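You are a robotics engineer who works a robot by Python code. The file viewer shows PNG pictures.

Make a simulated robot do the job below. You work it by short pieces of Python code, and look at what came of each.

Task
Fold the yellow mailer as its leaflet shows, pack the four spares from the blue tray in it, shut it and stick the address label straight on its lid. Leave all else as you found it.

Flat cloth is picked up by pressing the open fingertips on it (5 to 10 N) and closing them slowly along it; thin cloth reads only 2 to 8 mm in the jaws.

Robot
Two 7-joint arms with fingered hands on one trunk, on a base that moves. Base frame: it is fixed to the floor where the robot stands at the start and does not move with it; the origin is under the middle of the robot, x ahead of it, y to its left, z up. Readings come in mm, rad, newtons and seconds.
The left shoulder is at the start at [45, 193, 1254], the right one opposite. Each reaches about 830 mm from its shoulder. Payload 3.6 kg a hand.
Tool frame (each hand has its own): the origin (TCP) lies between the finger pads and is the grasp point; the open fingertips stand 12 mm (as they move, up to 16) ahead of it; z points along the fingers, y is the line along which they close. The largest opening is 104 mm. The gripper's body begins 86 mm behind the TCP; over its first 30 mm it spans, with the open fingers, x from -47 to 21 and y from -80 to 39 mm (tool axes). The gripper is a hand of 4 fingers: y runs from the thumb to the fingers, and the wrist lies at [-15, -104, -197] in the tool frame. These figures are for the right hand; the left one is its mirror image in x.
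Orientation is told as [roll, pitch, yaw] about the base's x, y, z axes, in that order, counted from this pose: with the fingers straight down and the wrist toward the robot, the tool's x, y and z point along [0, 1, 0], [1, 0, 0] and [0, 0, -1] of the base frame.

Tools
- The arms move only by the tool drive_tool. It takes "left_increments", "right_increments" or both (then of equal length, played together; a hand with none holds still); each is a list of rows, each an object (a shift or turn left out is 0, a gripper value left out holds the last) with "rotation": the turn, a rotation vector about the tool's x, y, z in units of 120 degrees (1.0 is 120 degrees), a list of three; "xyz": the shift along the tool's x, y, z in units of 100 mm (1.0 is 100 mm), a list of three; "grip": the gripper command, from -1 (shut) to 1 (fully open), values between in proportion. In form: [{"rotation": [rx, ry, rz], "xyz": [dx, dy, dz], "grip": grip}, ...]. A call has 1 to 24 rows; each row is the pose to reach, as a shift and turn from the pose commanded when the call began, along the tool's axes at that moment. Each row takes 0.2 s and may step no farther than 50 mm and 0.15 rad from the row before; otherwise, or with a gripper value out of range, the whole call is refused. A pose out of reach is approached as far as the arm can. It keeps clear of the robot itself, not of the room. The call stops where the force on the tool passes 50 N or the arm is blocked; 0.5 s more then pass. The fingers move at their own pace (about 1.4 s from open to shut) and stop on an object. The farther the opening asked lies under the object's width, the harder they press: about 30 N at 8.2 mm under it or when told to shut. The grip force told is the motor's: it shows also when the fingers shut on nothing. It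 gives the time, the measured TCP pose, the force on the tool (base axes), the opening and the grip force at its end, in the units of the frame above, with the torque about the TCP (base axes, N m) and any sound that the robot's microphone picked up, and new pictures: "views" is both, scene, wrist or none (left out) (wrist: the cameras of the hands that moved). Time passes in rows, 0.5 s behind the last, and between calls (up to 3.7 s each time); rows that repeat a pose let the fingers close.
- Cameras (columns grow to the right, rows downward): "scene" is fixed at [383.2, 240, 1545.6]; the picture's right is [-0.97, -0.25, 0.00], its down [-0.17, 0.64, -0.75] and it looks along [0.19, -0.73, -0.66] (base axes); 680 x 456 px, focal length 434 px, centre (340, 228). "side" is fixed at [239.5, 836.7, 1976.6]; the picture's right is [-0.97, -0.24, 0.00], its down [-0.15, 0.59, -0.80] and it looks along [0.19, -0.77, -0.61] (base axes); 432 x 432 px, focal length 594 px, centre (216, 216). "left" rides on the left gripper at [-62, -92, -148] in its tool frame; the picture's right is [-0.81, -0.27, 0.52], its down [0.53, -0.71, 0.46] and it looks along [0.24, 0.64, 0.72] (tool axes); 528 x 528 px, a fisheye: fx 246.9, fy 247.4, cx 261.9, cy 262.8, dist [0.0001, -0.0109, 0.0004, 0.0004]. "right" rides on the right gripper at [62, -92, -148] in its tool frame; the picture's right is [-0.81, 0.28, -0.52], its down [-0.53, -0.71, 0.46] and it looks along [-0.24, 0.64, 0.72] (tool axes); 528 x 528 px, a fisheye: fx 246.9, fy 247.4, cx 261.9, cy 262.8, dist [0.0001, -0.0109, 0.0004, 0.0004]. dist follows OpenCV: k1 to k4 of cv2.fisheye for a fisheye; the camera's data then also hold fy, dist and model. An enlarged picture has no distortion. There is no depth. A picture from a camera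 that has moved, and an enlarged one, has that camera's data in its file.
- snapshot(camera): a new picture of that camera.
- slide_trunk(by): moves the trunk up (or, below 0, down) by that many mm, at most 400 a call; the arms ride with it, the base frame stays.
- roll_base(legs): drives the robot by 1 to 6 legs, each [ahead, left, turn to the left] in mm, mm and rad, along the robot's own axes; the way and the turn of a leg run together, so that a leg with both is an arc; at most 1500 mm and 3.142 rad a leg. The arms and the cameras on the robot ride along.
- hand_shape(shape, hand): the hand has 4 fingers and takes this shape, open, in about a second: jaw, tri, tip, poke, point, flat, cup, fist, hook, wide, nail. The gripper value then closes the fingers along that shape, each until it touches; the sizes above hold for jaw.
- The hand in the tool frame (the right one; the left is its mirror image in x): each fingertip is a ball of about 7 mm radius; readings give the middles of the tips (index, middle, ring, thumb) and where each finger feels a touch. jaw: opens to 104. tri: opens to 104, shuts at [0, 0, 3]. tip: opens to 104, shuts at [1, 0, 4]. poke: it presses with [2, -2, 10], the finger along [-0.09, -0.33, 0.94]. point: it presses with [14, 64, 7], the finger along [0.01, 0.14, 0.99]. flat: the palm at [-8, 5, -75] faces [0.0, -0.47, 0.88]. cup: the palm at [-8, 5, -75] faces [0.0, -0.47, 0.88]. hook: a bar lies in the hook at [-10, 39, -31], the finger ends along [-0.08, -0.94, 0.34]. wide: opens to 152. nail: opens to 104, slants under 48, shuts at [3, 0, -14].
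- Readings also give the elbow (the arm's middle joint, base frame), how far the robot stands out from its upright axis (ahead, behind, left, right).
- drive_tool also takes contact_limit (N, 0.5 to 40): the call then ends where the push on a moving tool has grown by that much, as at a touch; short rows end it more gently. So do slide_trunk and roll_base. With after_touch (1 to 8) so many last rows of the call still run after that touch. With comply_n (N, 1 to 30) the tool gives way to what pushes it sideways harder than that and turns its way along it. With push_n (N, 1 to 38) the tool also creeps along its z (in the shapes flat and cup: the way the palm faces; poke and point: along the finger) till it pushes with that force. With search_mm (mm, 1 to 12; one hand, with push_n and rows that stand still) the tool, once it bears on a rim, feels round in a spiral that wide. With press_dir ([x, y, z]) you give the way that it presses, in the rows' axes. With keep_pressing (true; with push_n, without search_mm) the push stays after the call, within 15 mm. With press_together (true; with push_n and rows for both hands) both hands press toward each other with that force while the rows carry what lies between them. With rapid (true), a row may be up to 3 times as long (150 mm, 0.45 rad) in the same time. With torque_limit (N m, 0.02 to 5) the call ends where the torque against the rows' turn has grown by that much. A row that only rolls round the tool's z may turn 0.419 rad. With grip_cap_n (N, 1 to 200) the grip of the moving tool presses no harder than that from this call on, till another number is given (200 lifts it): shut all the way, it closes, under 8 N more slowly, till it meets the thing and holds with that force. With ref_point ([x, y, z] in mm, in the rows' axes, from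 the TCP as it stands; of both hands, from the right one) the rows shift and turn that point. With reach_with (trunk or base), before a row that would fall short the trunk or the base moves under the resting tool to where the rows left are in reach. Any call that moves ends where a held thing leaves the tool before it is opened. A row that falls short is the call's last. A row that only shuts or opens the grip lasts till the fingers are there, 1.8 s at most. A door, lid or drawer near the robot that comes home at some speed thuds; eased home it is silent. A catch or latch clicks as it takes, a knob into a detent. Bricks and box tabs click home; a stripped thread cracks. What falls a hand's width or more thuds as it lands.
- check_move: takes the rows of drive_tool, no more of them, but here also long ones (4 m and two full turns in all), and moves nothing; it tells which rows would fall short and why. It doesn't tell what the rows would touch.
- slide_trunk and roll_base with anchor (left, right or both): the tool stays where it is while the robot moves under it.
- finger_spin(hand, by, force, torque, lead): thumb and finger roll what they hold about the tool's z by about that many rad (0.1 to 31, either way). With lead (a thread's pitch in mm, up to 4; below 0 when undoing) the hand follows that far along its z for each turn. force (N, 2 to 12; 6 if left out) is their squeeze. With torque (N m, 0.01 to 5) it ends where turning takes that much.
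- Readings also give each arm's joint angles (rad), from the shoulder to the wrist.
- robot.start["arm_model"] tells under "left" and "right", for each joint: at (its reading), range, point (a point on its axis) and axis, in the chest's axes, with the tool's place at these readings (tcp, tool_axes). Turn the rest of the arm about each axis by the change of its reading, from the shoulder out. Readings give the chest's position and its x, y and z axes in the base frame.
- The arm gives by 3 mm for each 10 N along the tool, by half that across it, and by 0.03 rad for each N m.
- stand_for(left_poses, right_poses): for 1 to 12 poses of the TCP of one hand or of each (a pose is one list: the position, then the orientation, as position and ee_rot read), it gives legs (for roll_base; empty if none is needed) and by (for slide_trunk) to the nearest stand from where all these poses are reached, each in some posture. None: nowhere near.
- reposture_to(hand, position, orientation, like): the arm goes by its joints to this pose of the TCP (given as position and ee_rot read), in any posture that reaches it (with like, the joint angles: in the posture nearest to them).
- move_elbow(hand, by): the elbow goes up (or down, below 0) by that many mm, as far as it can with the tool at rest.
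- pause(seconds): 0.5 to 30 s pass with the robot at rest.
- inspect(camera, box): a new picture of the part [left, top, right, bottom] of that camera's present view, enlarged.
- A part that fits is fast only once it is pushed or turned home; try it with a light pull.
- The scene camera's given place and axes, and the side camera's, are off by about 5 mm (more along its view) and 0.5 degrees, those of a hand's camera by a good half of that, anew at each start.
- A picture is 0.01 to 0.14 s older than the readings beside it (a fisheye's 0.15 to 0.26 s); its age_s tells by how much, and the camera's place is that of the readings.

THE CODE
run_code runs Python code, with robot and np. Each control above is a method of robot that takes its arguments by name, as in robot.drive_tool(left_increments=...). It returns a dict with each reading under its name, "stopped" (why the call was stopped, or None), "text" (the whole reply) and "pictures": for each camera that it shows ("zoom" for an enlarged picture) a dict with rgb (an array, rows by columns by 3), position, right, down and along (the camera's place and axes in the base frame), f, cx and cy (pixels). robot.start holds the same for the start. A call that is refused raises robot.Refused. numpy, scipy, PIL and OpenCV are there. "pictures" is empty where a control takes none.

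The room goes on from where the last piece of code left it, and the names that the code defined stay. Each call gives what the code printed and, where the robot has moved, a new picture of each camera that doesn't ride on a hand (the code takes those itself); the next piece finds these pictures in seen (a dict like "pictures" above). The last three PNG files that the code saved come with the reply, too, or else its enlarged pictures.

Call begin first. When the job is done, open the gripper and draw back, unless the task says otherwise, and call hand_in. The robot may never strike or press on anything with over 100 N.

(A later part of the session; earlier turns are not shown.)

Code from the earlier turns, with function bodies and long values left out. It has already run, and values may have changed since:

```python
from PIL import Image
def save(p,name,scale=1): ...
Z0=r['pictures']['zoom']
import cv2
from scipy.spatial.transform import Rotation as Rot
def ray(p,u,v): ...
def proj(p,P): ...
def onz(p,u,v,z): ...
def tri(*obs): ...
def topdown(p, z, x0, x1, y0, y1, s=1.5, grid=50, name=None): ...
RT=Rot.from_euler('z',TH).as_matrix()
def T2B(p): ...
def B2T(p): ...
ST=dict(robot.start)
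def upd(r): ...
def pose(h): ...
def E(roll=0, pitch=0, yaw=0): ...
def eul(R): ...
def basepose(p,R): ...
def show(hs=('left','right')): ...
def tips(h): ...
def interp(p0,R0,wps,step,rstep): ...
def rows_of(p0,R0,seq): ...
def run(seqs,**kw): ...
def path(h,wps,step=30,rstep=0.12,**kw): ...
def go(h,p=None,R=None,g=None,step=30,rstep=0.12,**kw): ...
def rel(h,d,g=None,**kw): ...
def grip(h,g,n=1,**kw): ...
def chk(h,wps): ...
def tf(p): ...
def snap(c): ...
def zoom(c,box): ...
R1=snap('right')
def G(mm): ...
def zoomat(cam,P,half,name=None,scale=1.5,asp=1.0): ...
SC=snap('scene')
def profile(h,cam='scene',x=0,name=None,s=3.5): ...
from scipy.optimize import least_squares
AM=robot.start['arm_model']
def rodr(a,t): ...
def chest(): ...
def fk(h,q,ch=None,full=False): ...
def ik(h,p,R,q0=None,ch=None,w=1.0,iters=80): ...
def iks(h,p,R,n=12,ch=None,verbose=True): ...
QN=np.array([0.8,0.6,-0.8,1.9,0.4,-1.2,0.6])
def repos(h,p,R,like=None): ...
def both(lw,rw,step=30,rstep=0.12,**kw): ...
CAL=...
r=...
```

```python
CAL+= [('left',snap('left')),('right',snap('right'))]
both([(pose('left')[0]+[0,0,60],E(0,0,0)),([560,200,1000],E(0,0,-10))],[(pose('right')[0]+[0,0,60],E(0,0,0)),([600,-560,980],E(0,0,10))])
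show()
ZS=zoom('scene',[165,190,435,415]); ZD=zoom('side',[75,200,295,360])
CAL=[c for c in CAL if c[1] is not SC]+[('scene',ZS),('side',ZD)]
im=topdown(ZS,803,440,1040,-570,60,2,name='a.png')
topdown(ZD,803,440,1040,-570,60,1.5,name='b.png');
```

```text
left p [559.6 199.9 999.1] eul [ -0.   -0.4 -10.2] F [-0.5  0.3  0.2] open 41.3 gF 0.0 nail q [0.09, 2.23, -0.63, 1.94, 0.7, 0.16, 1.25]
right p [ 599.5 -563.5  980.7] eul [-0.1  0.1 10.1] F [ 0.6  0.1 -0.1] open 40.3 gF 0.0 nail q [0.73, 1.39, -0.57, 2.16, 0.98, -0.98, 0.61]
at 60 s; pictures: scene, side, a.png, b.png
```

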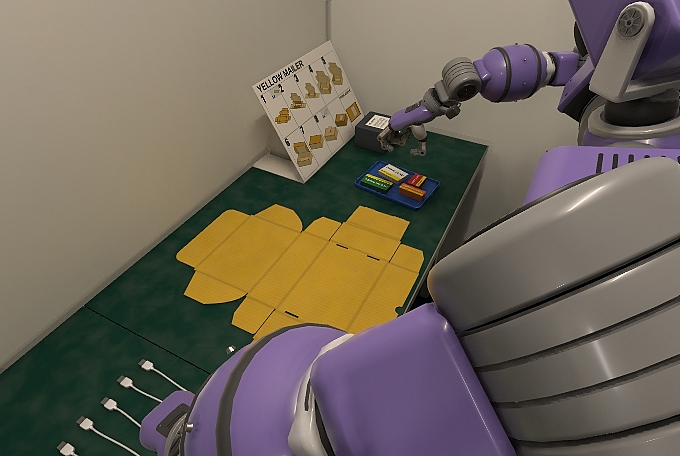

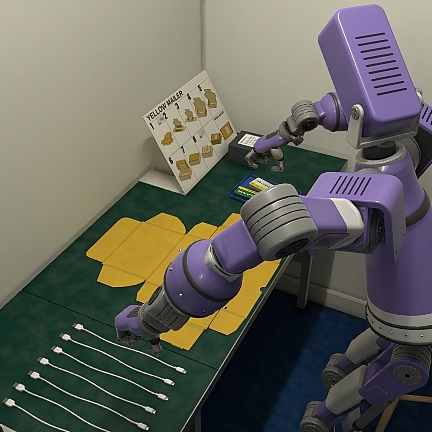

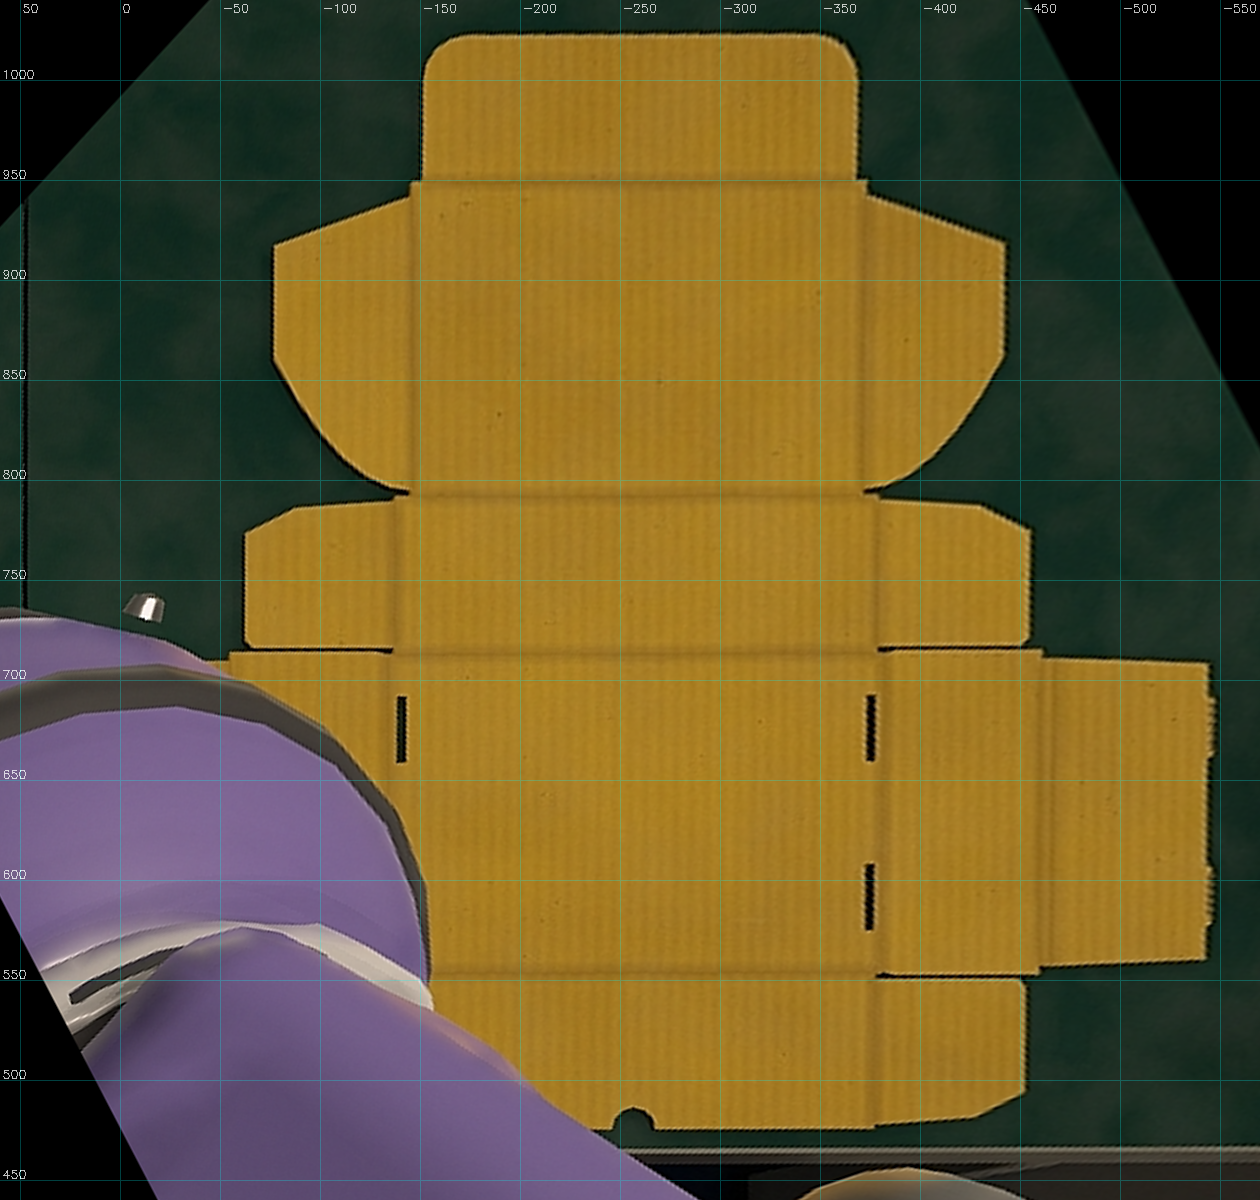

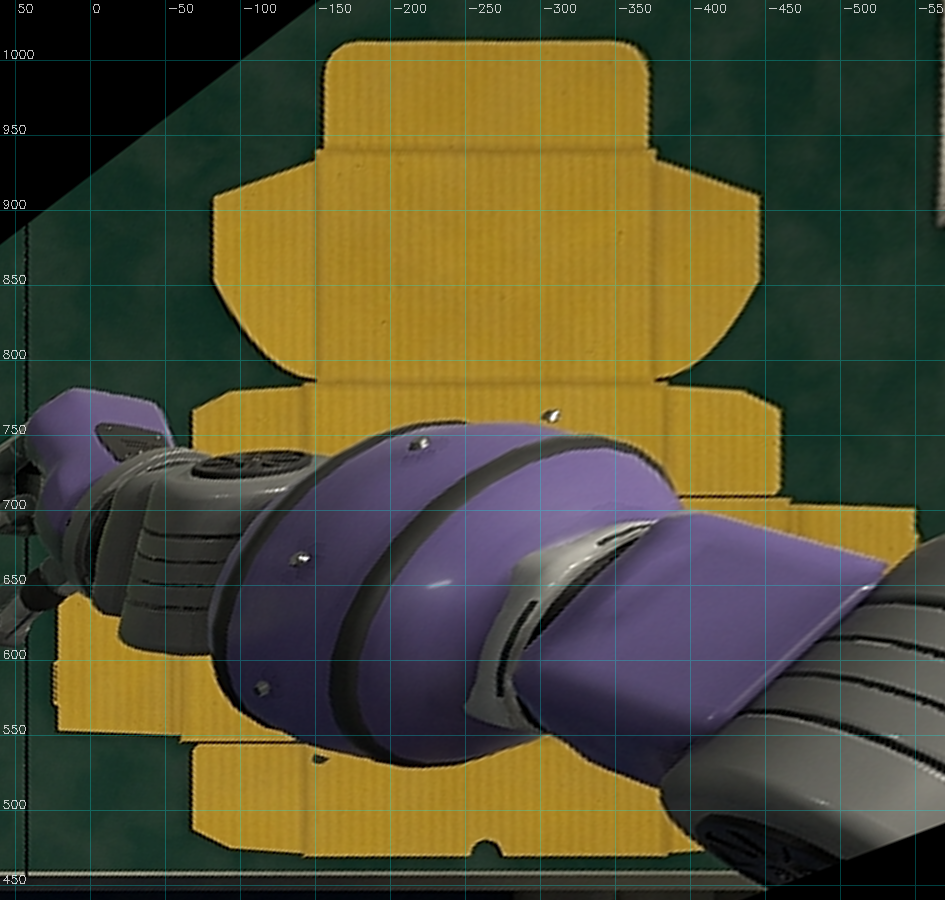

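```python
repos('left',[600,60,960],E(0,0,-20),like=[0.6,0.6,-0.4,2.1,0.6,-1.2,0.5])
from scipy.ndimage import map_coordinates
# outline segments (a,b) for the right half (b>0 -> -v), running so that outside is to the left-hand normal
SEG=[((-158,15),(-158,120)),((-156.5,125),(-153,168)),((-138,196.3),(-88,196.3)),((-76.5,212),(-74.5,283)),((-72,285.5),(-60,285.5)),((-22,285.5),(22,285.5)),((60,285.5),(72,285.5)),((74.5,283),(76.5,212)),((88,196.3),(138,196.3)),((153,168),(155,150)),((230,182.7),(283,182.7)),((286,180),(308,117)),((322,108.7),(365,108.7)),((390.5,85),(390.5,0))]
MP=[];MN=[];MS=[]
for si,(A,B) in enumerate(SEG):
    A=np.array(A,float);B=np.array(B,float);L=np.linalg.norm(B-A);d=(B-A)/L;n=np.array([-d[1],d[0]])
    for t in np.linspace(0.1,0.9,max(2,int(L/10))):
        for s in(1,-1):
            MP.append((A+(B-A)*t)*[1,s]);MN.append(n*[1,s]);MS.append(si)
MP=np.array(MP);MN=np.array(MN);MS=np.array(MS)
def correct(p,cam,cor):
    c=cor[cam]; q=dict(p)
    A=np.stack([p['right'],p['down'],p['along']],1)
    if 'A0' in p: A0=p['A0']
    else: A0=A
    Rw=A0@Rot.from_rotvec(c[3:]/1000).as_matrix()@A0.T
    q['position']=p['position']+A0@c[:3]
    for k in('right','down','along'): q[k]=Rw@p[k]
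    return q
print([ (c,np.round(p['along'],2)) for c,p in CAL if c=='scene'])
def unpack(x):
    return x[:4],{'scene':x[4:10],'side':x[10:16],'left':x[16:22],'right':x[22:28]},x[28:]
def world(x,off=0):
    (u,v,th,z),cor,do=unpack(x)
    P=MP+MN*(do[MS]+off)[:,None]; c,s=np.cos(th/1000),np.sin(th/1000)
    return np.stack([u+c*P[:,0]-s*P[:,1],v+s*P[:,0]+c*P[:,1],np.full(len(P),z)],1)
x=np.zeros(28+len(SEG)); x[:4]=[630,-257,0,803]
for rng_ in (14,8,4,3):
    obs=[]
    for cam,p in CAL:
        q=correct(p,cam,unpack(x)[1]); offs=np.arange(-rng_-2,rng_+2.01,0.25)
        uv=np.stack([proj(q,world(x,o)) for o in offs],1)
        im=p['rgb'].astype(float)
        Rr=map_coordinates(im[...,0],[uv[...,1],uv[...,0]],order=1);Gg=map_coordinates(im[...,1],[uv[...,1],uv[...,0]],order=1);Bb=map_coordinates(im[...,2],[uv[...,1],uv[...,0]],order=1)
        idx=[];pts=[]
        for i in range(len(MP)):
            if not(Rr[i,0]>120 and Rr[i,0]>1.6*Bb[i,0] and Gg[i,-1]>Rr[i,-1]*1.15 and Gg[i,-1]>15): continue
            m=(Rr[i,0]+Rr[i,-1])/2; j=np.argmax(Rr[i]<m)
            if j==0: continue
            f=(Rr[i,j-1]-m)/(Rr[i,j-1]-Rr[i,j]); idx.append(i); pts.append(uv[i,j-1]*(1-f)+uv[i,j]*f)
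        if idx:
            rays=np.array([ray(p,*w)[1] for w in pts]); obs.append((cam,p,np.array(idx),rays))
    def res(x):
        (u,v,th,z),cor,do=unpack(x); W=world(x); N=world(x,1)-W; out=[]
        for cam,p,idx,rays in obs:
            A=np.stack([p['right'],p['down'],p['along']],1);c=cor[cam]
            D=rays@(A@Rot.from_rotvec(c[3:]/1000).as_matrix()@A.T).T; o=p['position']+A@c[:3]
            X=o+D*((z-o[2])/D[:,2])[:,None]
            out.append(((X-W[idx])*N[idx]).sum(1)*np.abs(D[:,2]))
        out.append(np.r_[x[4:7]/5,x[7:10]/9,x[10:13]/5,x[13:16]/9,x[16:19]/3,x[19:22]/5,x[22:25]/3,x[25:28]/5,do/2,(z-803.5)/0.5]*2)
        return np.concatenate(out)
    sol=least_squares(res,x,loss='soft_l1',f_scale=1); x=sol.x
    print(rng_,[len(o[2]) for o in obs],np.std(sol.fun))
print(unpack(x))
COR=unpack(x)[1]
```

```text
repos left [0.37, 1.32, -0.21, 2.08, 1.12, -0.92, 0.26] err 0.0 margin 0.43
[('scene', array([ 0.3, -0.7, -0.7])), ('scene', array([ 0.3, -0.7, -0.7]))]
14 [103, 97, 79, 100, 89, 78, 105, 128, 55, 58, 80, 85, 50, 50, 86, 81] 1.2408889137091528
8 [100, 91, 70, 108, 80, 83, 114, 126, 67, 59, 81, 79, 38, 43, 91, 88] 0.9493383713325977
4 [90, 93, 53, 115, 81, 58, 117, 120, 42, 48, 59, 56, 41, 42, 100, 108] 0.7319568945489605
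3 [88, 103, 39, 130, 79, 54, 106, 115, 39, 68, 53, 55, 40, 40, 101, 108] 0.6023331127146592
(array([ 620.4, -258.8,    2. ,  803.3]), {'scene': array([ 6.6, -3.9,  0.4, -7.2,  4.7, -5.9]), 'side': array([ 7.4, -0.7, -1.2, -3. , -2.2, -0.9]), 'left': array([-0.8,  1.1,  4.4, -4.3,  1.5, -3. ]), 'right': array([ 0.1,  0.1,  4.9, -5.3, -1.1, -0.1])}, array([-0.6, -1.3, -1.8, -0.8, -1.7, -1.9, -1.7,  0.4, -1.6, -0.4, -1.8, -3.4, -1.1, -5.7]))
at 62 s; pictures: scene, side
```

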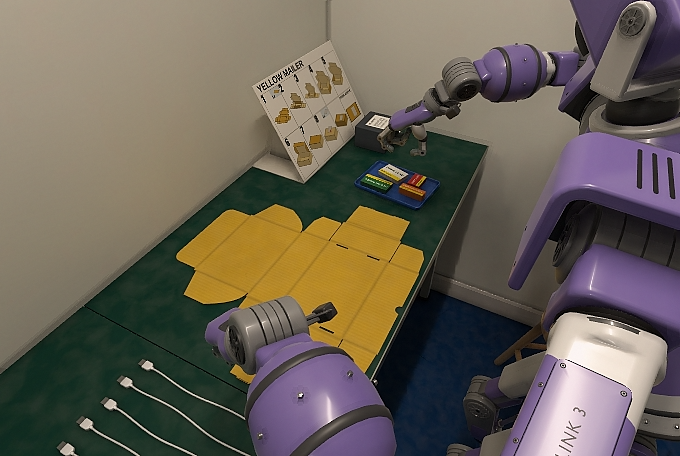

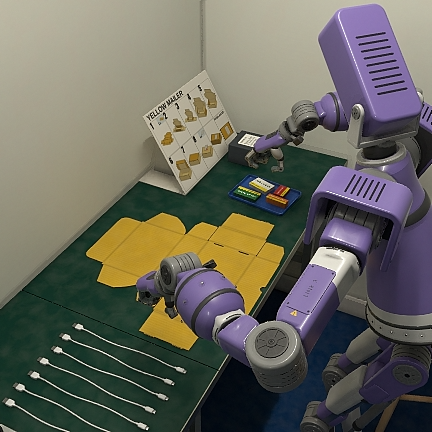

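```python
def res2(x):
    r=res(x); r[-1]=(x[3]-804.5)/3; return r
sol=least_squares(res2,x,loss='soft_l1',f_scale=1); x=sol.x; print(np.std(sol.fun),unpack(x))
COR=unpack(x)[1]
zz=tf(robot.inspect(camera='left',box=[300,100,500,300])['pictures']['zoom']); pp=tf(robot.snapshot(camera='left')['pictures']['left'])
print(zz['along']*100,pp['along']*100, zz.keys())
_A0={}
def cfix(p,cam,A0):
    c=COR[cam]; q=dict(p); Rw=A0@Rot.from_rotvec(c[3:]/1000).as_matrix()@A0.T
    q['position']=p['position']+A0@c[:3]
    for k in('right','down','along'): q[k]=Rw@p[k]
    return q
def snap(c):
    p=tf(robot.snapshot(camera=c)['pictures'][c]); _A0[c]=np.stack([p['right'],p['down'],p['along']],1)
    return cfix(p,c,_A0[c])
def zoom(c,box,fresh=True):
    if c not in _A0 or (fresh and c in('left','right')): snap(c)
    return cfix(tf(robot.inspect(camera=c,box=[int(x) for x in box])['pictures']['zoom']),c,_A0[c])
ims=[topdown(correct(p,c,COR),x[3],440,1040,-570,60,1.6,grid=0) for c,p in [CAL[1],CAL[0],CAL[-2],CAL[-1]]]
Image.fromarray(np.stack([ims[0][...,0],ims[1][...,0],ims[2][...,0]],-1)).save('a.png')
topdown(correct(tf(Z0),'scene',COR),x[3],440,1040,-570,60,2,name='b.png');
```

```text
0.6036502813722218 (array([ 620.3, -258.8,    2. ,  802.9]), {'scene': array([ 6.7, -3.6,  0.3, -7.2,  4.7, -5.9]), 'side': array([ 7.5, -0.5, -1.6, -3.1, -2.2, -0.9]), 'left': array([-0.5,  1.4,  4.6, -4.2,  1.4, -3.1]), 'right': array([ 0. ,  0.4,  5.1, -5.1, -1.1, -0.1])}, array([-0.6, -1.3, -1.8, -0.7, -1.6, -1.8, -1.6,  0.4, -1.5, -0.4, -1.7, -3.3, -1. , -5.5]))
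[ 68.5   1.2 -72.8] [ 68.5   1.2 -72.8] dict_keys(['position', 'right', 'down', 'along', 'f', 'cx', 'cy', 'age_s', 'rgb'])
at 62 s; pictures: a.png, b.png
```

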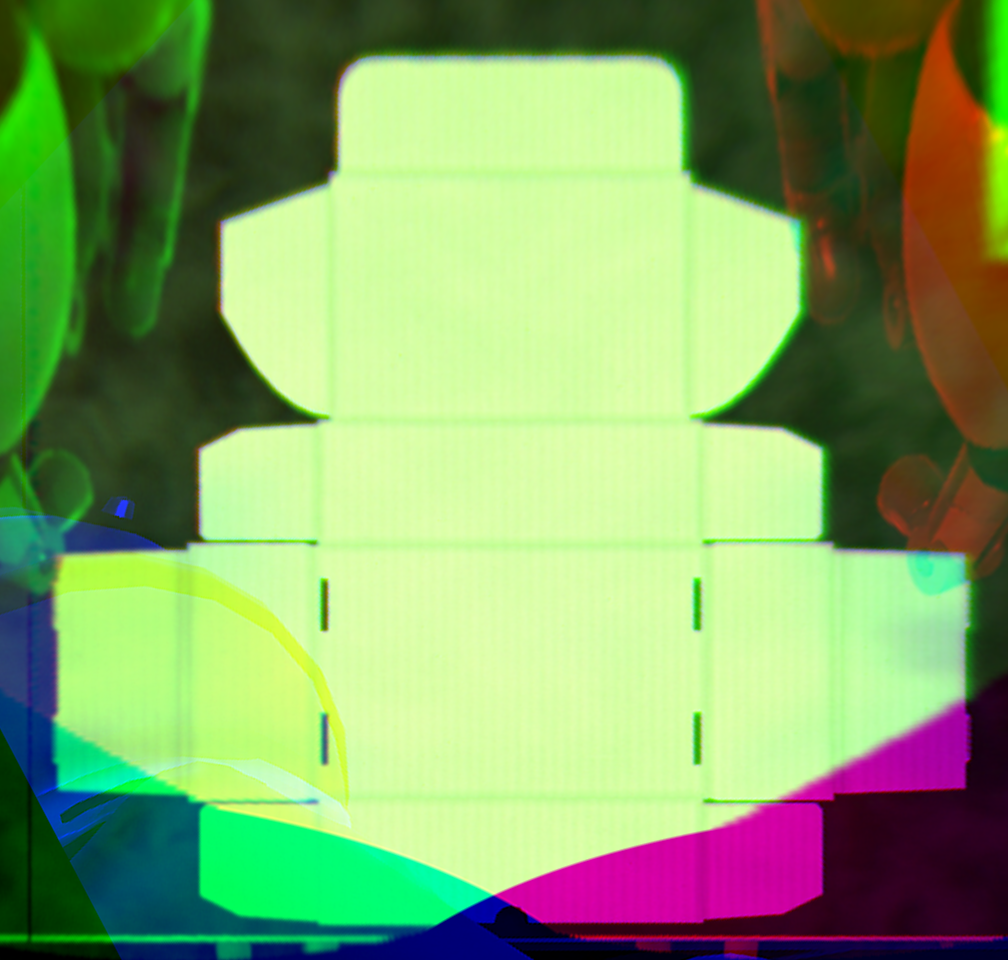

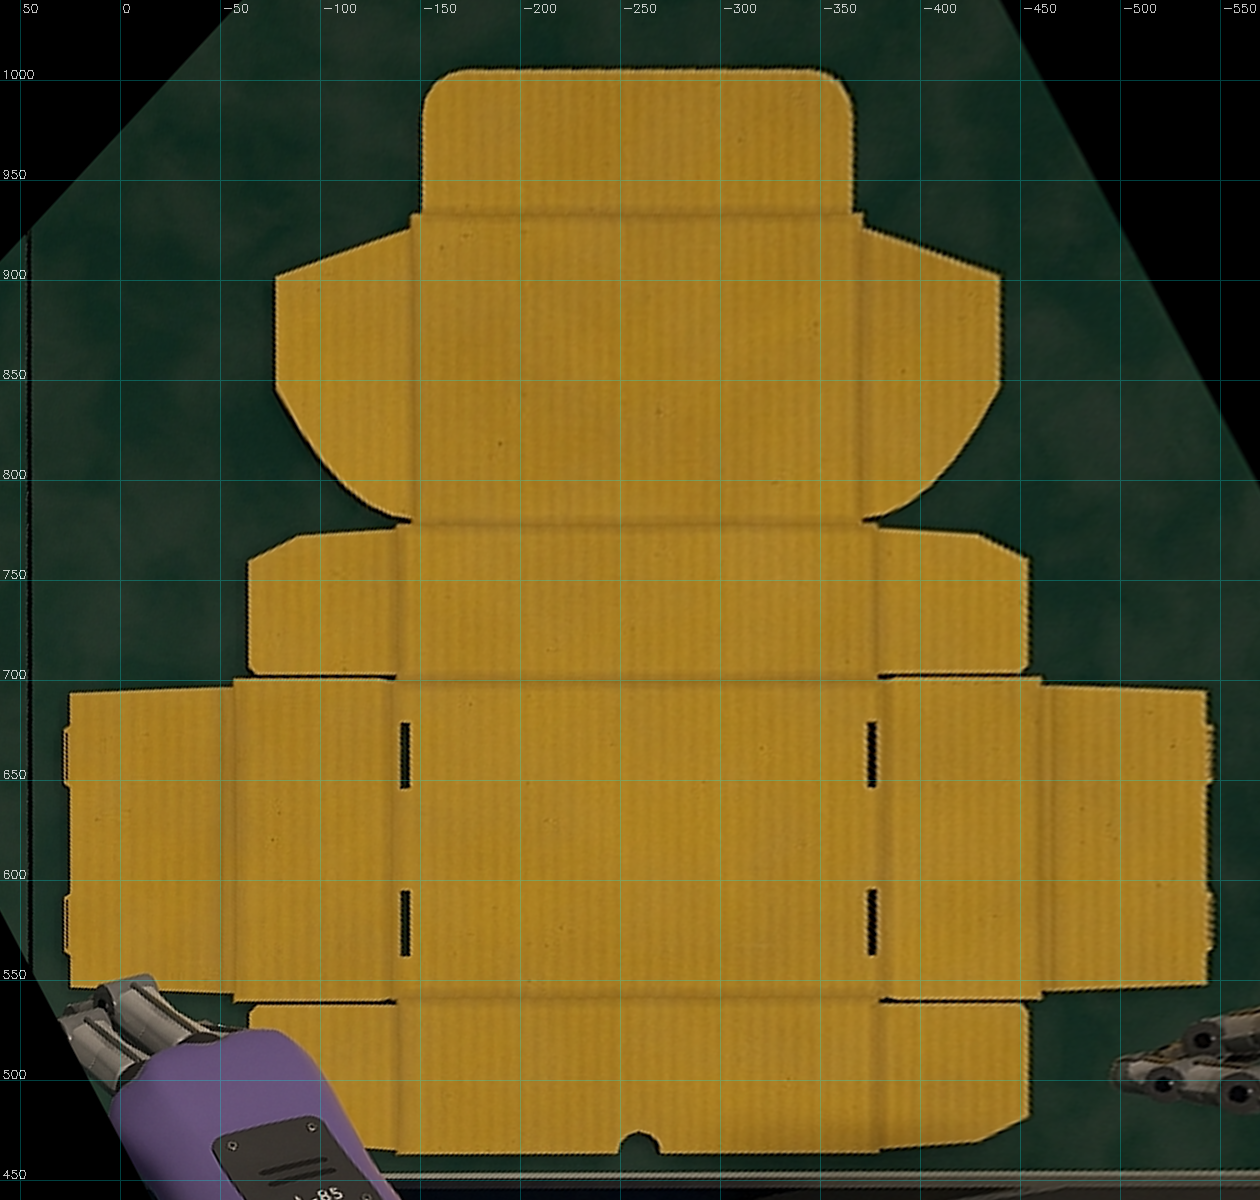

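```python
ZT=801.5; ZH=802.5
BOX=[620.3,-258.8,0.1]   # u, v, yaw deg
def mir(P): return [(a,-b) for a,b in P]
PAN={'base':(None,None,[(-79,-123),(-79,123),(79,123),(79,-123)]),
 'F':('base',((-79,0),(0,1)),[(-79,-120.5),(-157.5,-120.5),(-157.5,120.5),(-79,120.5)]),
 'B':('base',((79,0),(0,-1)),[(79,-120.5),(158,-120.5),(158,120.5),(79,120.5)]),
 'lid':('B',((158,0),(0,-1)),[(158,-113),(313,-113),(313,113),(158,113)]),
 'tuck':('lid',((313,0),(0,-1)),[(313,-108),(365,-108),(379,-102),(385,-88),(385,88),(379,102),(365,108),(313,108)])}
for s,n in((1,'L'),(-1,'R')):
    f=(lambda P:P) if s==1 else mir
    ear=[(82,120.5),(82,191),(86,195.3),(139,195.3),(152,171),(155.5,120.5)]
    PAN['eB'+n]=('B',((0,120.5*s),(s,0)),f(ear))
    PAN['eF'+n]=('F',((0,120.5*s),(s,0)),f([(-a,b) for a,b in ear]))
    PAN['S'+n]=('base',((0,123*s),(s,0)),f([(-80.5,123),(-80.5,201.5),(80.5,201.5),(80.5,123)]))
    PAN['T'+n]=('S'+n,((0,201.5*s),(s,0)),f([(-76.5,201.5),(-76.5,208),(76.5,208),(76.5,201.5)]))
    PAN['I'+n]=('T'+n,((0,208*s),(s,0)),f([(-76.5,208),(-73.5,284.3),(-57,284.3),(-56,287.3),(-28,287.3),(-27,284.3),(27,284.3),(28,287.3),(56,287.3),(57,284.3),(73.5,284.3),(76.5,208)]))
    PAN['w'+n]=('lid',((0,113*s),(s,0)),f([(161,113),(166,130),(177,146),(197,164),(225,181.5),(282,181.5),(306,113)]))
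ANG={k:0. for k in PAN}
def boxT(box=None,ang=None):
    box=BOX if box is None else box; A=dict(ANG); A.update(ang or {})
    T={'base':(rodr(np.array([0,0,1.]),np.radians(box[2])),np.array([box[0],box[1],ZH]))}
    for k,(par,hg,poly) in PAN.items():
        if par is None: continue
        Rp,tp=T[par]; pt=np.array([*hg[0],0.]); Ri=rodr(np.array([*hg[1],0.]),np.radians(A[k]))
        T[k]=(Rp@Ri,Rp@(pt-Ri@pt)+tp)
    return T
def onpan(k,a,b,n=0,box=None,ang=None):
    R,t=boxT(box,ang)[k]; return R@np.array([a,b,n],float)+t
def bx(a,b,z): return onpan('base',a,b,z)
def overlay(p,name=None,scale=1.5,box=None,ang=None,only=None,pts=(),gain=1):
    im=cv2.resize(np.clip(p['rgb']*float(gain),0,255).astype(np.uint8),None,fx=scale,fy=scale,interpolation=cv2.INTER_CUBIC)
    T=boxT(box,ang)
    for k,(par,hg,poly) in PAN.items():
        if only is not None and k not in only: continue
        P=np.array([[a,b,0] for a,b in poly+poly[:1]],float)
        Q=np.concatenate([np.linspace(P[i],P[i+1],10) for i in range(len(P)-1)])@T[k][0].T+T[k][1]
        uv=(proj(p,Q)+0.5)*scale-0.5
        if np.abs(uv).max()<2e4: cv2.polylines(im,[np.round(uv*8).astype(np.int32)],False,(255,0,60),1,cv2.LINE_AA,3)
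    for P in pts:
        uv=(proj(p,P)+0.5)*scale-0.5; cv2.circle(im,(int(uv[0]),int(uv[1])),3,(0,255,255),-1)
    if name: Image.fromarray(im).save(name)
    return im
print(onpan('F',-157.5,0,ang={'F':90}),onpan('SL',0,201,ang={'SL':90}),onpan('SR',0,-201,ang={'SR':90}),onpan('B',158,0,ang={'B':90}))
upd(robot.hand_shape(shape='poke',hand='right')); print(ST['right_fingertips'])
Rh=E(0,0,60)
print(chk('right',[(bx(0,-55,60),Rh),(bx(0,-55,10),Rh)]))
print(chk('left',[([485,-195,850],E(0,-4,-15)),([485,-195,796],E(0,-4,-15))]))
```

```text
[ 541.3 -258.9  881. ] [ 620.1 -135.8  880.5] [ 620.5 -381.8  880.5] [ 699.3 -258.7  881.5]
[[2.0, 7.3, 5.3], [-9.2, -1.8, -44.5], [-25.1, -7.0, -53.1], [10.3, 2.9, -39.2]]
every row is in reach
right fingertips at the last pose, as now bent (base frame): [[539.0, -436.0, 808.0], [541.0, -450.0, 858.0], [550.0, -464.0, 866.0], [530.0, -433.0, 852.0]]
every row is in reach
left fingertips at the last pose, as now bent (base frame): [[452.0, -312.0, 811.0], [427.0, -288.0, 842.0], [431.0, -272.0, 850.0], [403.0, -286.0, 808.0]]
at 64 s; pictures: scene, side
```

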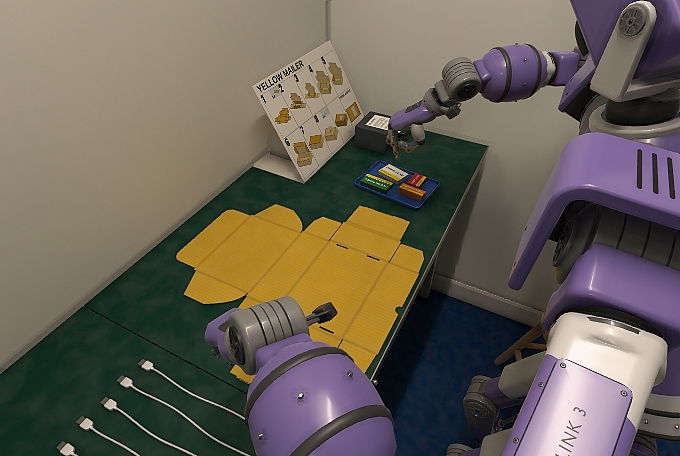

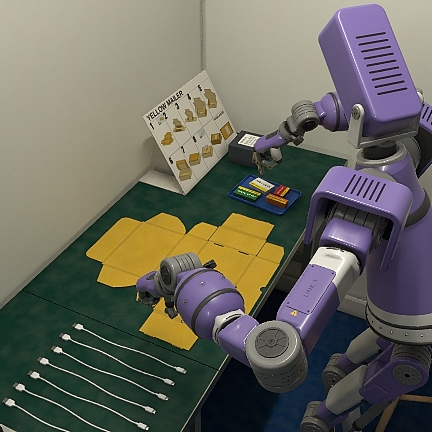

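```python
def press(h,n=10,d=(0,0,-1),rows=6,keep=True):
    p,R=pose(h)
    r=upd(robot.drive_tool(**{h+'_increments':[{}]*rows},push_n=n,press_dir=[float(v) for v in R.T@np.array(d,float)],keep_pressing=keep))
    if r['stopped']: print('STOPPED',r['stopped'])
    return r
def touch(h,d,lim=2,step=2):
    return rel(h,d,step=step,contact_limit=lim)
Rh=E(0,-12,60)
path('right',[(bx(10,-60,90),Rh),(bx(10,-60,22),Rh)])
touch('right',[0,0,-20]); show('right')
r=press('right',10); show('right'); print(r.get('right_touch'))
Rl=E(0,-4,-12)
path('left',[([520,-120,900],Rl,G(44)),([482,-192,850],Rl),([482,-192,812],Rl)])
show('left'); print(tips('left'))
z=zoomat('left',pose('left')[0],60,'a.png')
overlay(snap('right'),'b.png',1.8);
```

```text
STOPPED: stopped in row 8 (right hand): the force on the tool changed by as much as was asked; the commanded pose now lies on the row's line, as far along as the tool got
right p [ 630.2 -316.8  812.4] eul [  0.2 -12.3  59.9] F [-0.4 -0.9  1.3] open 0.0 gF 0.2 poke q [0.85, 0.68, -0.97, 1.64, 1.19, -0.64, -0.5]
right p [ 631.2 -316.2  812.9] eul [  0.1 -12.5  60. ] F [-1.8 -0.  10.1] open 0.0 gF 0.0 poke q [0.85, 0.68, -0.97, 1.63, 1.19, -0.64, -0.51]
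[[5.3, 4.3, 10.6], None, None, None]
left p [ 482.3 -193.   811.5] eul [  0.  -4. -12.] F [ 0.8 -0.8 -0.5] open 44.4 gF 0.0 nail q [0.23, 0.56, -0.84, 2.25, -0.23, -1.24, 0.83]
[[ 509.9 -199.5  827.2]
 [ 478.2 -182.6  858.2]
 [ 476.1 -166.5  866.8]
 [ 451.2 -188.7  824.6]]
at 74 s; pictures: scene, side, a.png, b.png
```

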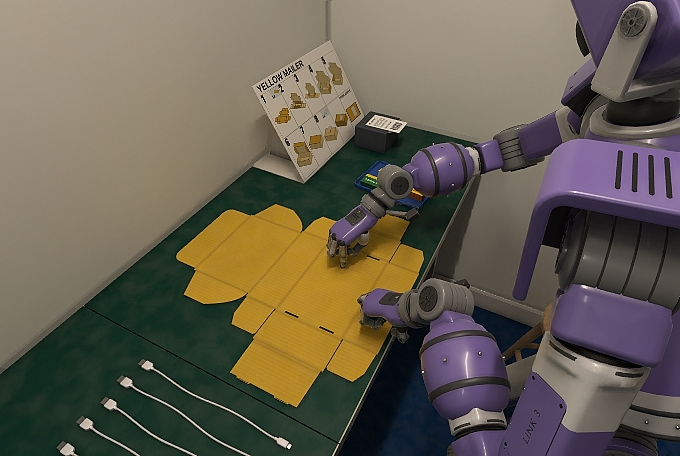

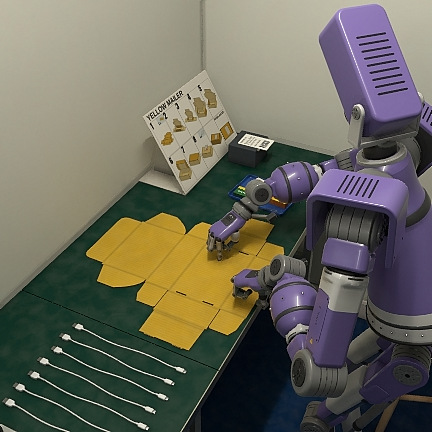

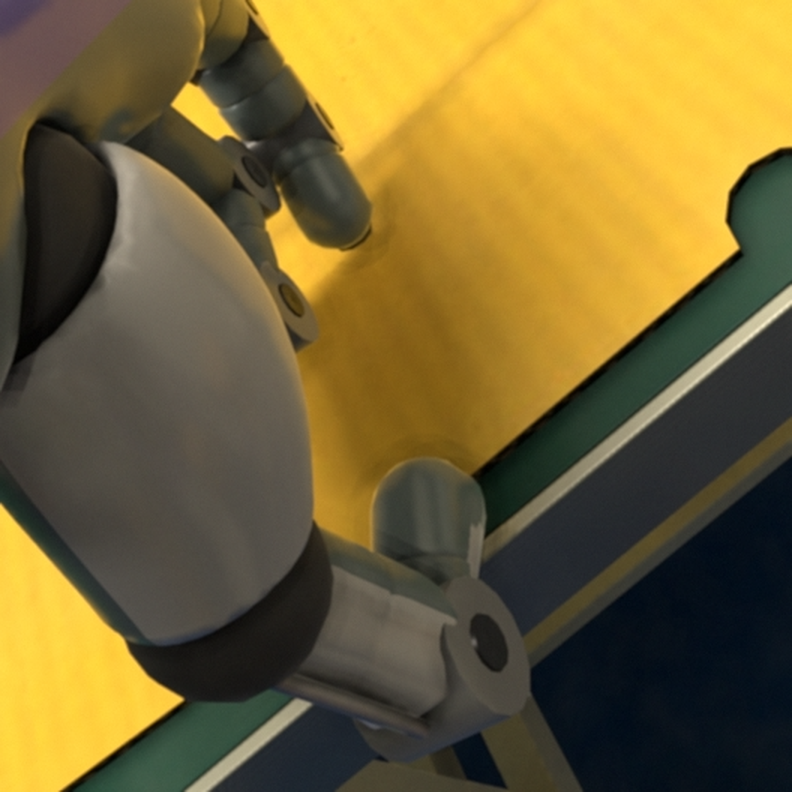

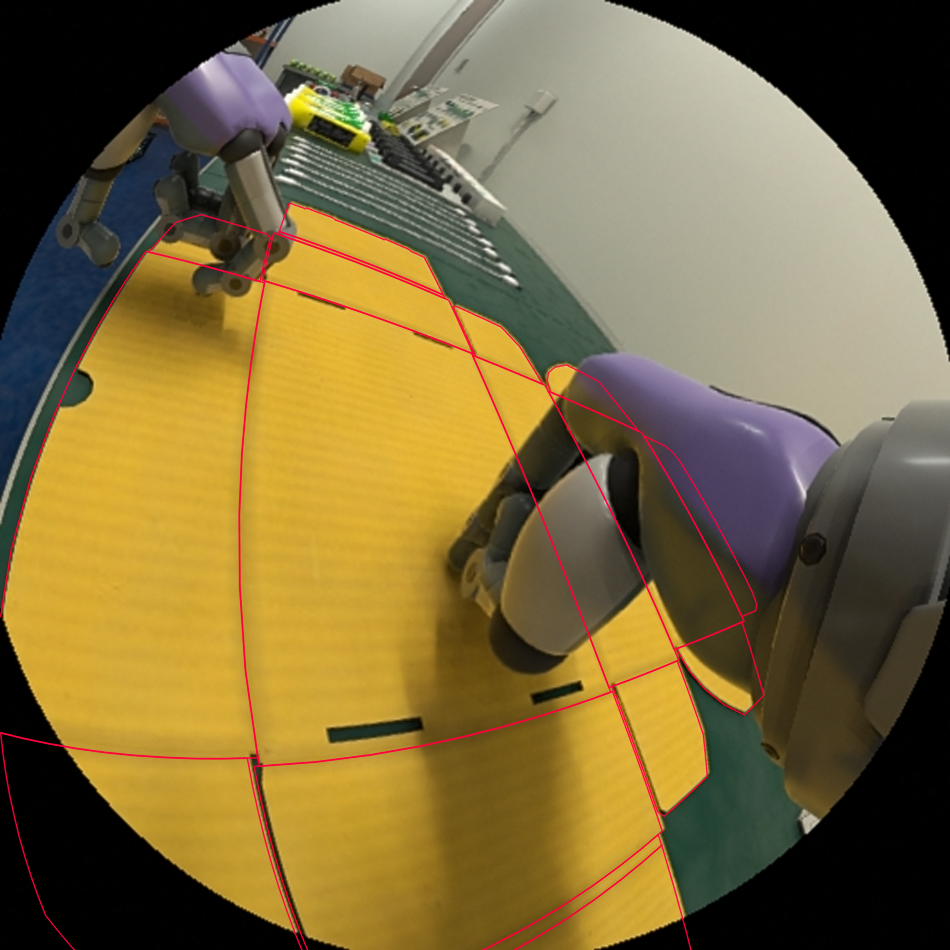

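```python
rel('left',[1,0,-8]); touch('left',[0,0,-14],lim=1.5,step=1); show('left'); print(tips('left')[[0,3]],ST.get('left_touch'))
z=zoomat('right',tips('left')[3]+[10,0,0],30,'a.png')
p,R=pose('left')
r=upd(robot.drive_tool(left_increments=rows_of(p,R,interp(p,R,[(p+[14,0,0],R)],1.5,1)),push_n=2,press_dir=[float(v) for v in R.T@[0,0,-1.]]))
show(); print(r['stopped'],tips('left')[[0,3]],r.get('left_touch'))
z=zoomat('right',tips('left')[3]+[10,0,0],30,'b.png')
```

```text
STOPPED: stopped in row 10 (left hand): the force on the tool changed by as much as was asked; the commanded pose now lies on the row's line, as far along as the tool got
left p [ 483.4 -193.7  795.7] eul [  0.1  -3.9 -11.9] F [ 0.3 -0.   0.7] open 44.4 gF 0.0 nail q [0.22, 0.55, -0.84, 2.2, -0.24, -1.19, 0.84]
[[ 511.  -200.1  811.4]
 [ 453.  -189.4  808.5]] [[-4.3, 31.2, -7.3], None, None, None]
left p [ 494.3 -192.6  795.9] eul [  0.2  -3.6 -11.8] F [-6.7  1.2  2. ] open 45.3 gF 0.1 nail q [0.26, 0.54, -0.83, 2.17, -0.21, -1.19, 0.82]
right p [ 631.2 -317.7  812.5] eul [ -0.1 -12.7  60.1] F [-0.4 -2.8  9.9] open 0.0 gF 0.0 poke q [0.85, 0.68, -0.97, 1.63, 1.19, -0.64, -0.52]
None [[ 522.  -199.1  811.4]
 [ 462.8 -186.5  808.7]] [None, None, None, [2.4, -26.1, -7.2]]
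at 79 s; pictures: scene, side, a.png, b.png
```

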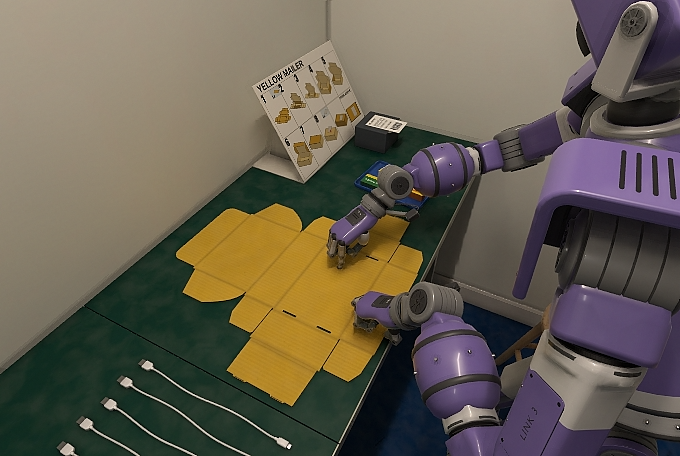

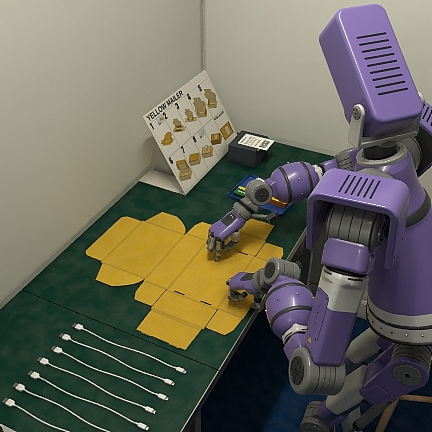

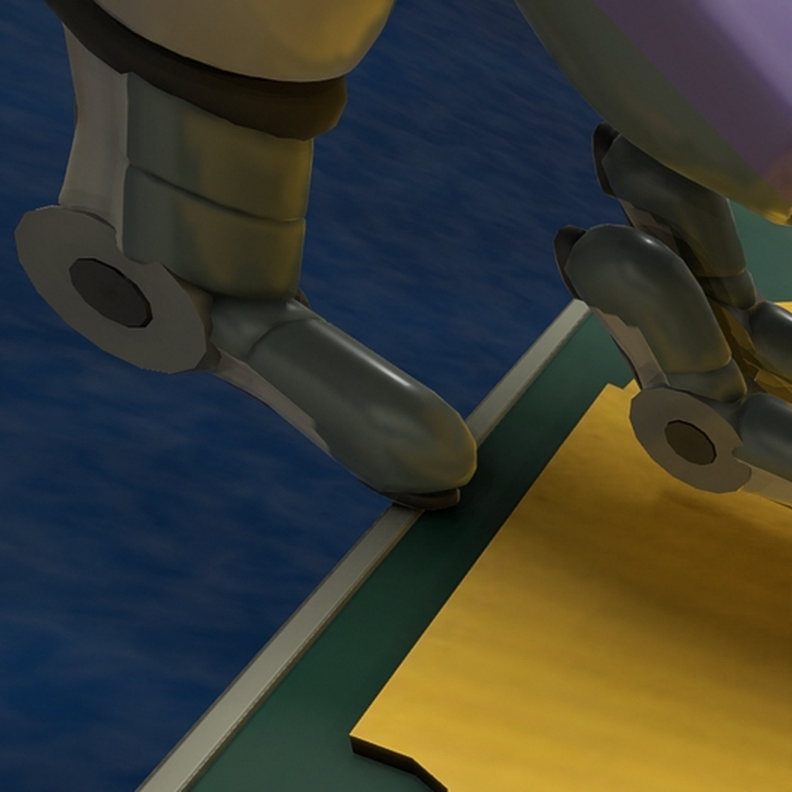

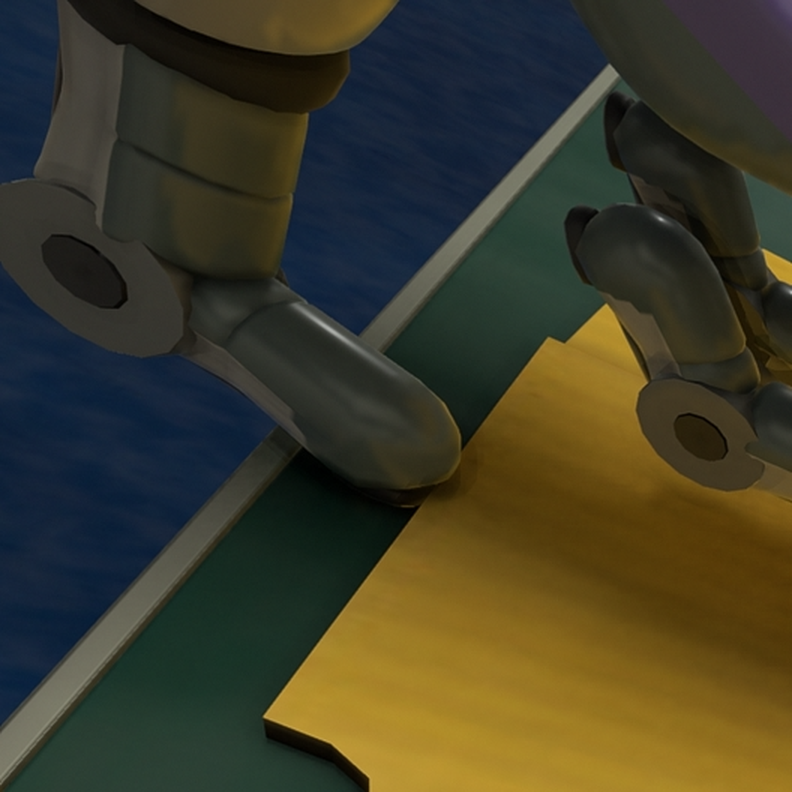

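```python
def inc(h,d,n=4,**kw):
    p,R=pose(h); d=np.array(d,float)
    r=upd(robot.drive_tool(**{h+'_increments':[{'xyz':[float(v) for v in R.T@d/100*(i+1)/n]} for i in range(n)]},**kw))
    if r['stopped']: print('STOPPED',r['stopped'])
    return r
r=inc('left',[0,0,6],6); show('left'); print(r.get('left_touch'))
z=zoomat('right',tips('left')[3]+[10,0,0],30,'a.png')
```

```text
left p [ 495.4 -192.1  800.5] eul [  0.1  -3.8 -11.9] F [-2.8  0.1 -1.7] open 44.7 gF 0.0 nail q [0.26, 0.54, -0.82, 2.19, -0.2, -1.2, 0.82]
[None, None, None, [2.0, -24.0, -6.9]]
at 81 s; pictures: scene, side, a.png
```

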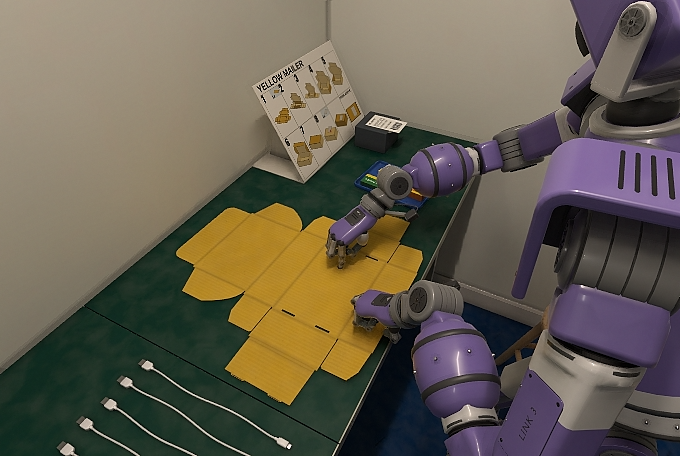

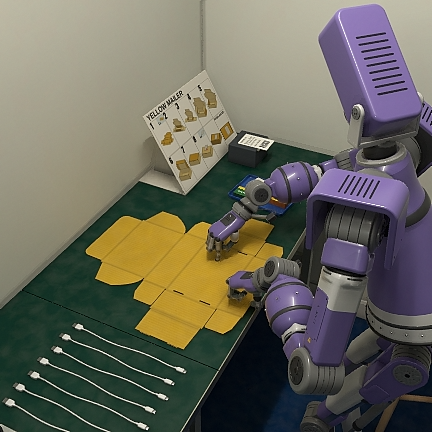

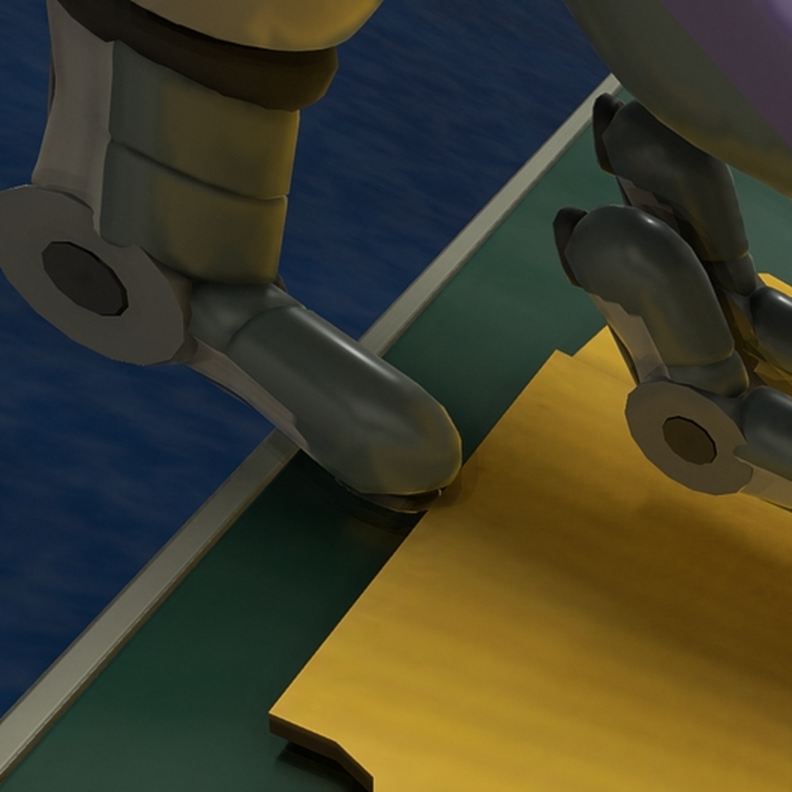

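```python
def edgepts(keys):
    out=[]
    for k in keys:
        P=np.array(PAN[k][2],float); c=P.mean(0)
        for i in range(len(P)):
            A,B=P[i],P[(i+1)%len(P)];L=np.linalg.norm(B-A)
            if L<15: continue
            d=(B-A)/L;n=np.array([-d[1],d[0]])
            if n@((A+B)/2-c)<0:n=-n
            for t in np.linspace(0.12,0.88,max(2,int(L/10))): out.append((k,np.r_[A+(B-A)*t,0],np.r_[n,0]))
    return out
def fitbox(pics,keys,free=(),rngs=(14,7,3),box=True,commit=True):
    EP=edgepts(keys); x=np.array(list(BOX)+[ANG[k] for k in free],float); x0=x.copy()
    def W(x):
        T=boxT(x[:3],dict(zip(free,x[3:])))
        return np.array([T[k][0]@p+T[k][1] for k,p,n in EP]),np.array([T[k][0]@n for k,p,n in EP])
    for rg in rngs:
        obs=[];P,N=W(x)
        for p in pics:
            offs=np.arange(-rg-2,rg+2.01,0.25); uv=proj(p,P[:,None]+N[:,None]*offs[None,:,None]); im=p['rgb'].astype(float)
            Rr,Gg,Bb=[map_coordinates(im[...,c],[uv[...,1],uv[...,0]],order=1) for c in range(3)]
            idx=[];pts=[]
            for i in range(len(P)):
                if not(Rr[i,0]>70 and Rr[i,0]>1.6*Bb[i,0] and Gg[i,-1]>Rr[i,-1]*1.15 and Gg[i,-1]>12): continue
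                m=(Rr[i,0]+Rr[i,-1])/2;j=np.argmax(Rr[i]<m)
                if j==0: continue
                f=(Rr[i,j-1]-m)/(Rr[i,j-1]-Rr[i,j]);idx.append(i);pts.append(uv[i,j-1]*(1-f)+uv[i,j]*f)
            if idx:
                idx=np.array(idx);D=np.array([ray(p,*w)[1] for w in pts]);T=boxT(x[:3],dict(zip(free,x[3:])))
                tan=np.array([np.cross(T[EP[i][0]][0][:,2],N[i]) for i in idx]); nn=np.cross(D,tan);nn/=np.linalg.norm(nn,axis=1)[:,None]
                obs.append((p['position'],idx,nn))
        if not obs: print('no edges'); return
        def rs(x):
            P,N=W(x); return np.concatenate([((P[idx]-o)*nn).sum(1) for o,idx,nn in obs]+[(x-x0)*np.r_[[0.03 if box else 30]*3,[0.01]*len(free)]])
        sol=least_squares(rs,x,loss='soft_l1',f_scale=0.7);x=sol.x
    print('fit',x,'n',[len(o[1]) for o in obs],'rms',round(float(np.std(sol.fun)),2))
    if commit:
        BOX[:]=x[:3]
        for k,v in zip(free,x[3:]): ANG[k]=v
    return x
def scenez(): return zoom('scene',[150,170,450,415])
def sidez(): return zoom('side',[70,170,310,370])
fitbox([scenez(),sidez()],['SL','IL','SR','IR','eBL','eBR','wL','wR','tuck'])
p,R=pose('left'); c0=p+R@np.array([2,-24,-6.9]); print('contact',c0)
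loc=boxT()['base'][0].T@(c0-boxT()['base'][1]); print(loc)
def arcF(th,r,b): return bx(-79-r*np.cos(np.radians(th)),b,r*np.sin(np.radians(th)))
r0=np.hypot(loc[0]+79,loc[2]); th0=np.degrees(np.arctan2(loc[2],-79-loc[0])); print(r0,th0)
off=p-c0
for th,dr in((10,1.5),(20,2.5),(30,3.5)):
    r=path('left',[(arcF(t,r0-dr,loc[1])+off,R) for t in (th-5,th)],step=2); show('left'); print(r.get('left_touch'))
z=zoomat('right',tips('left')[3]+[10,0,0],60,'a.png')
```

```text
fit [ 626.5 -258.3   -1.4] n [133, 138] rms 0.33
contact [ 471.9 -185.1  805.8]
[-156.3   69.5    3.3]
77.40886909103172 2.4297455895736584
left p [ 499.8 -194.7  810.6] eul [  0.1  -3.8 -11.9] F [-0.6  0.5  0.4] open 44.7 gF 0.1 nail q [0.27, 0.54, -0.81, 2.21, -0.18, -1.24, 0.8]
None
left p [ 501.  -190.3  824.5] eul [  0.1  -4.1 -12. ] F [0.2 0.1 0. ] open 44.7 gF 0.1 nail q [0.28, 0.55, -0.8, 2.25, -0.15, -1.28, 0.79]
None
left p [ 510.  -193.3  832.3] eul [  0.1  -4.  -12. ] F [ 0.4  0.1 -0.2] open 44.7 gF 0.1 nail q [0.31, 0.53, -0.79, 2.26, -0.13, -1.31, 0.77]
None
at 87 s; pictures: scene, side, a.png
```

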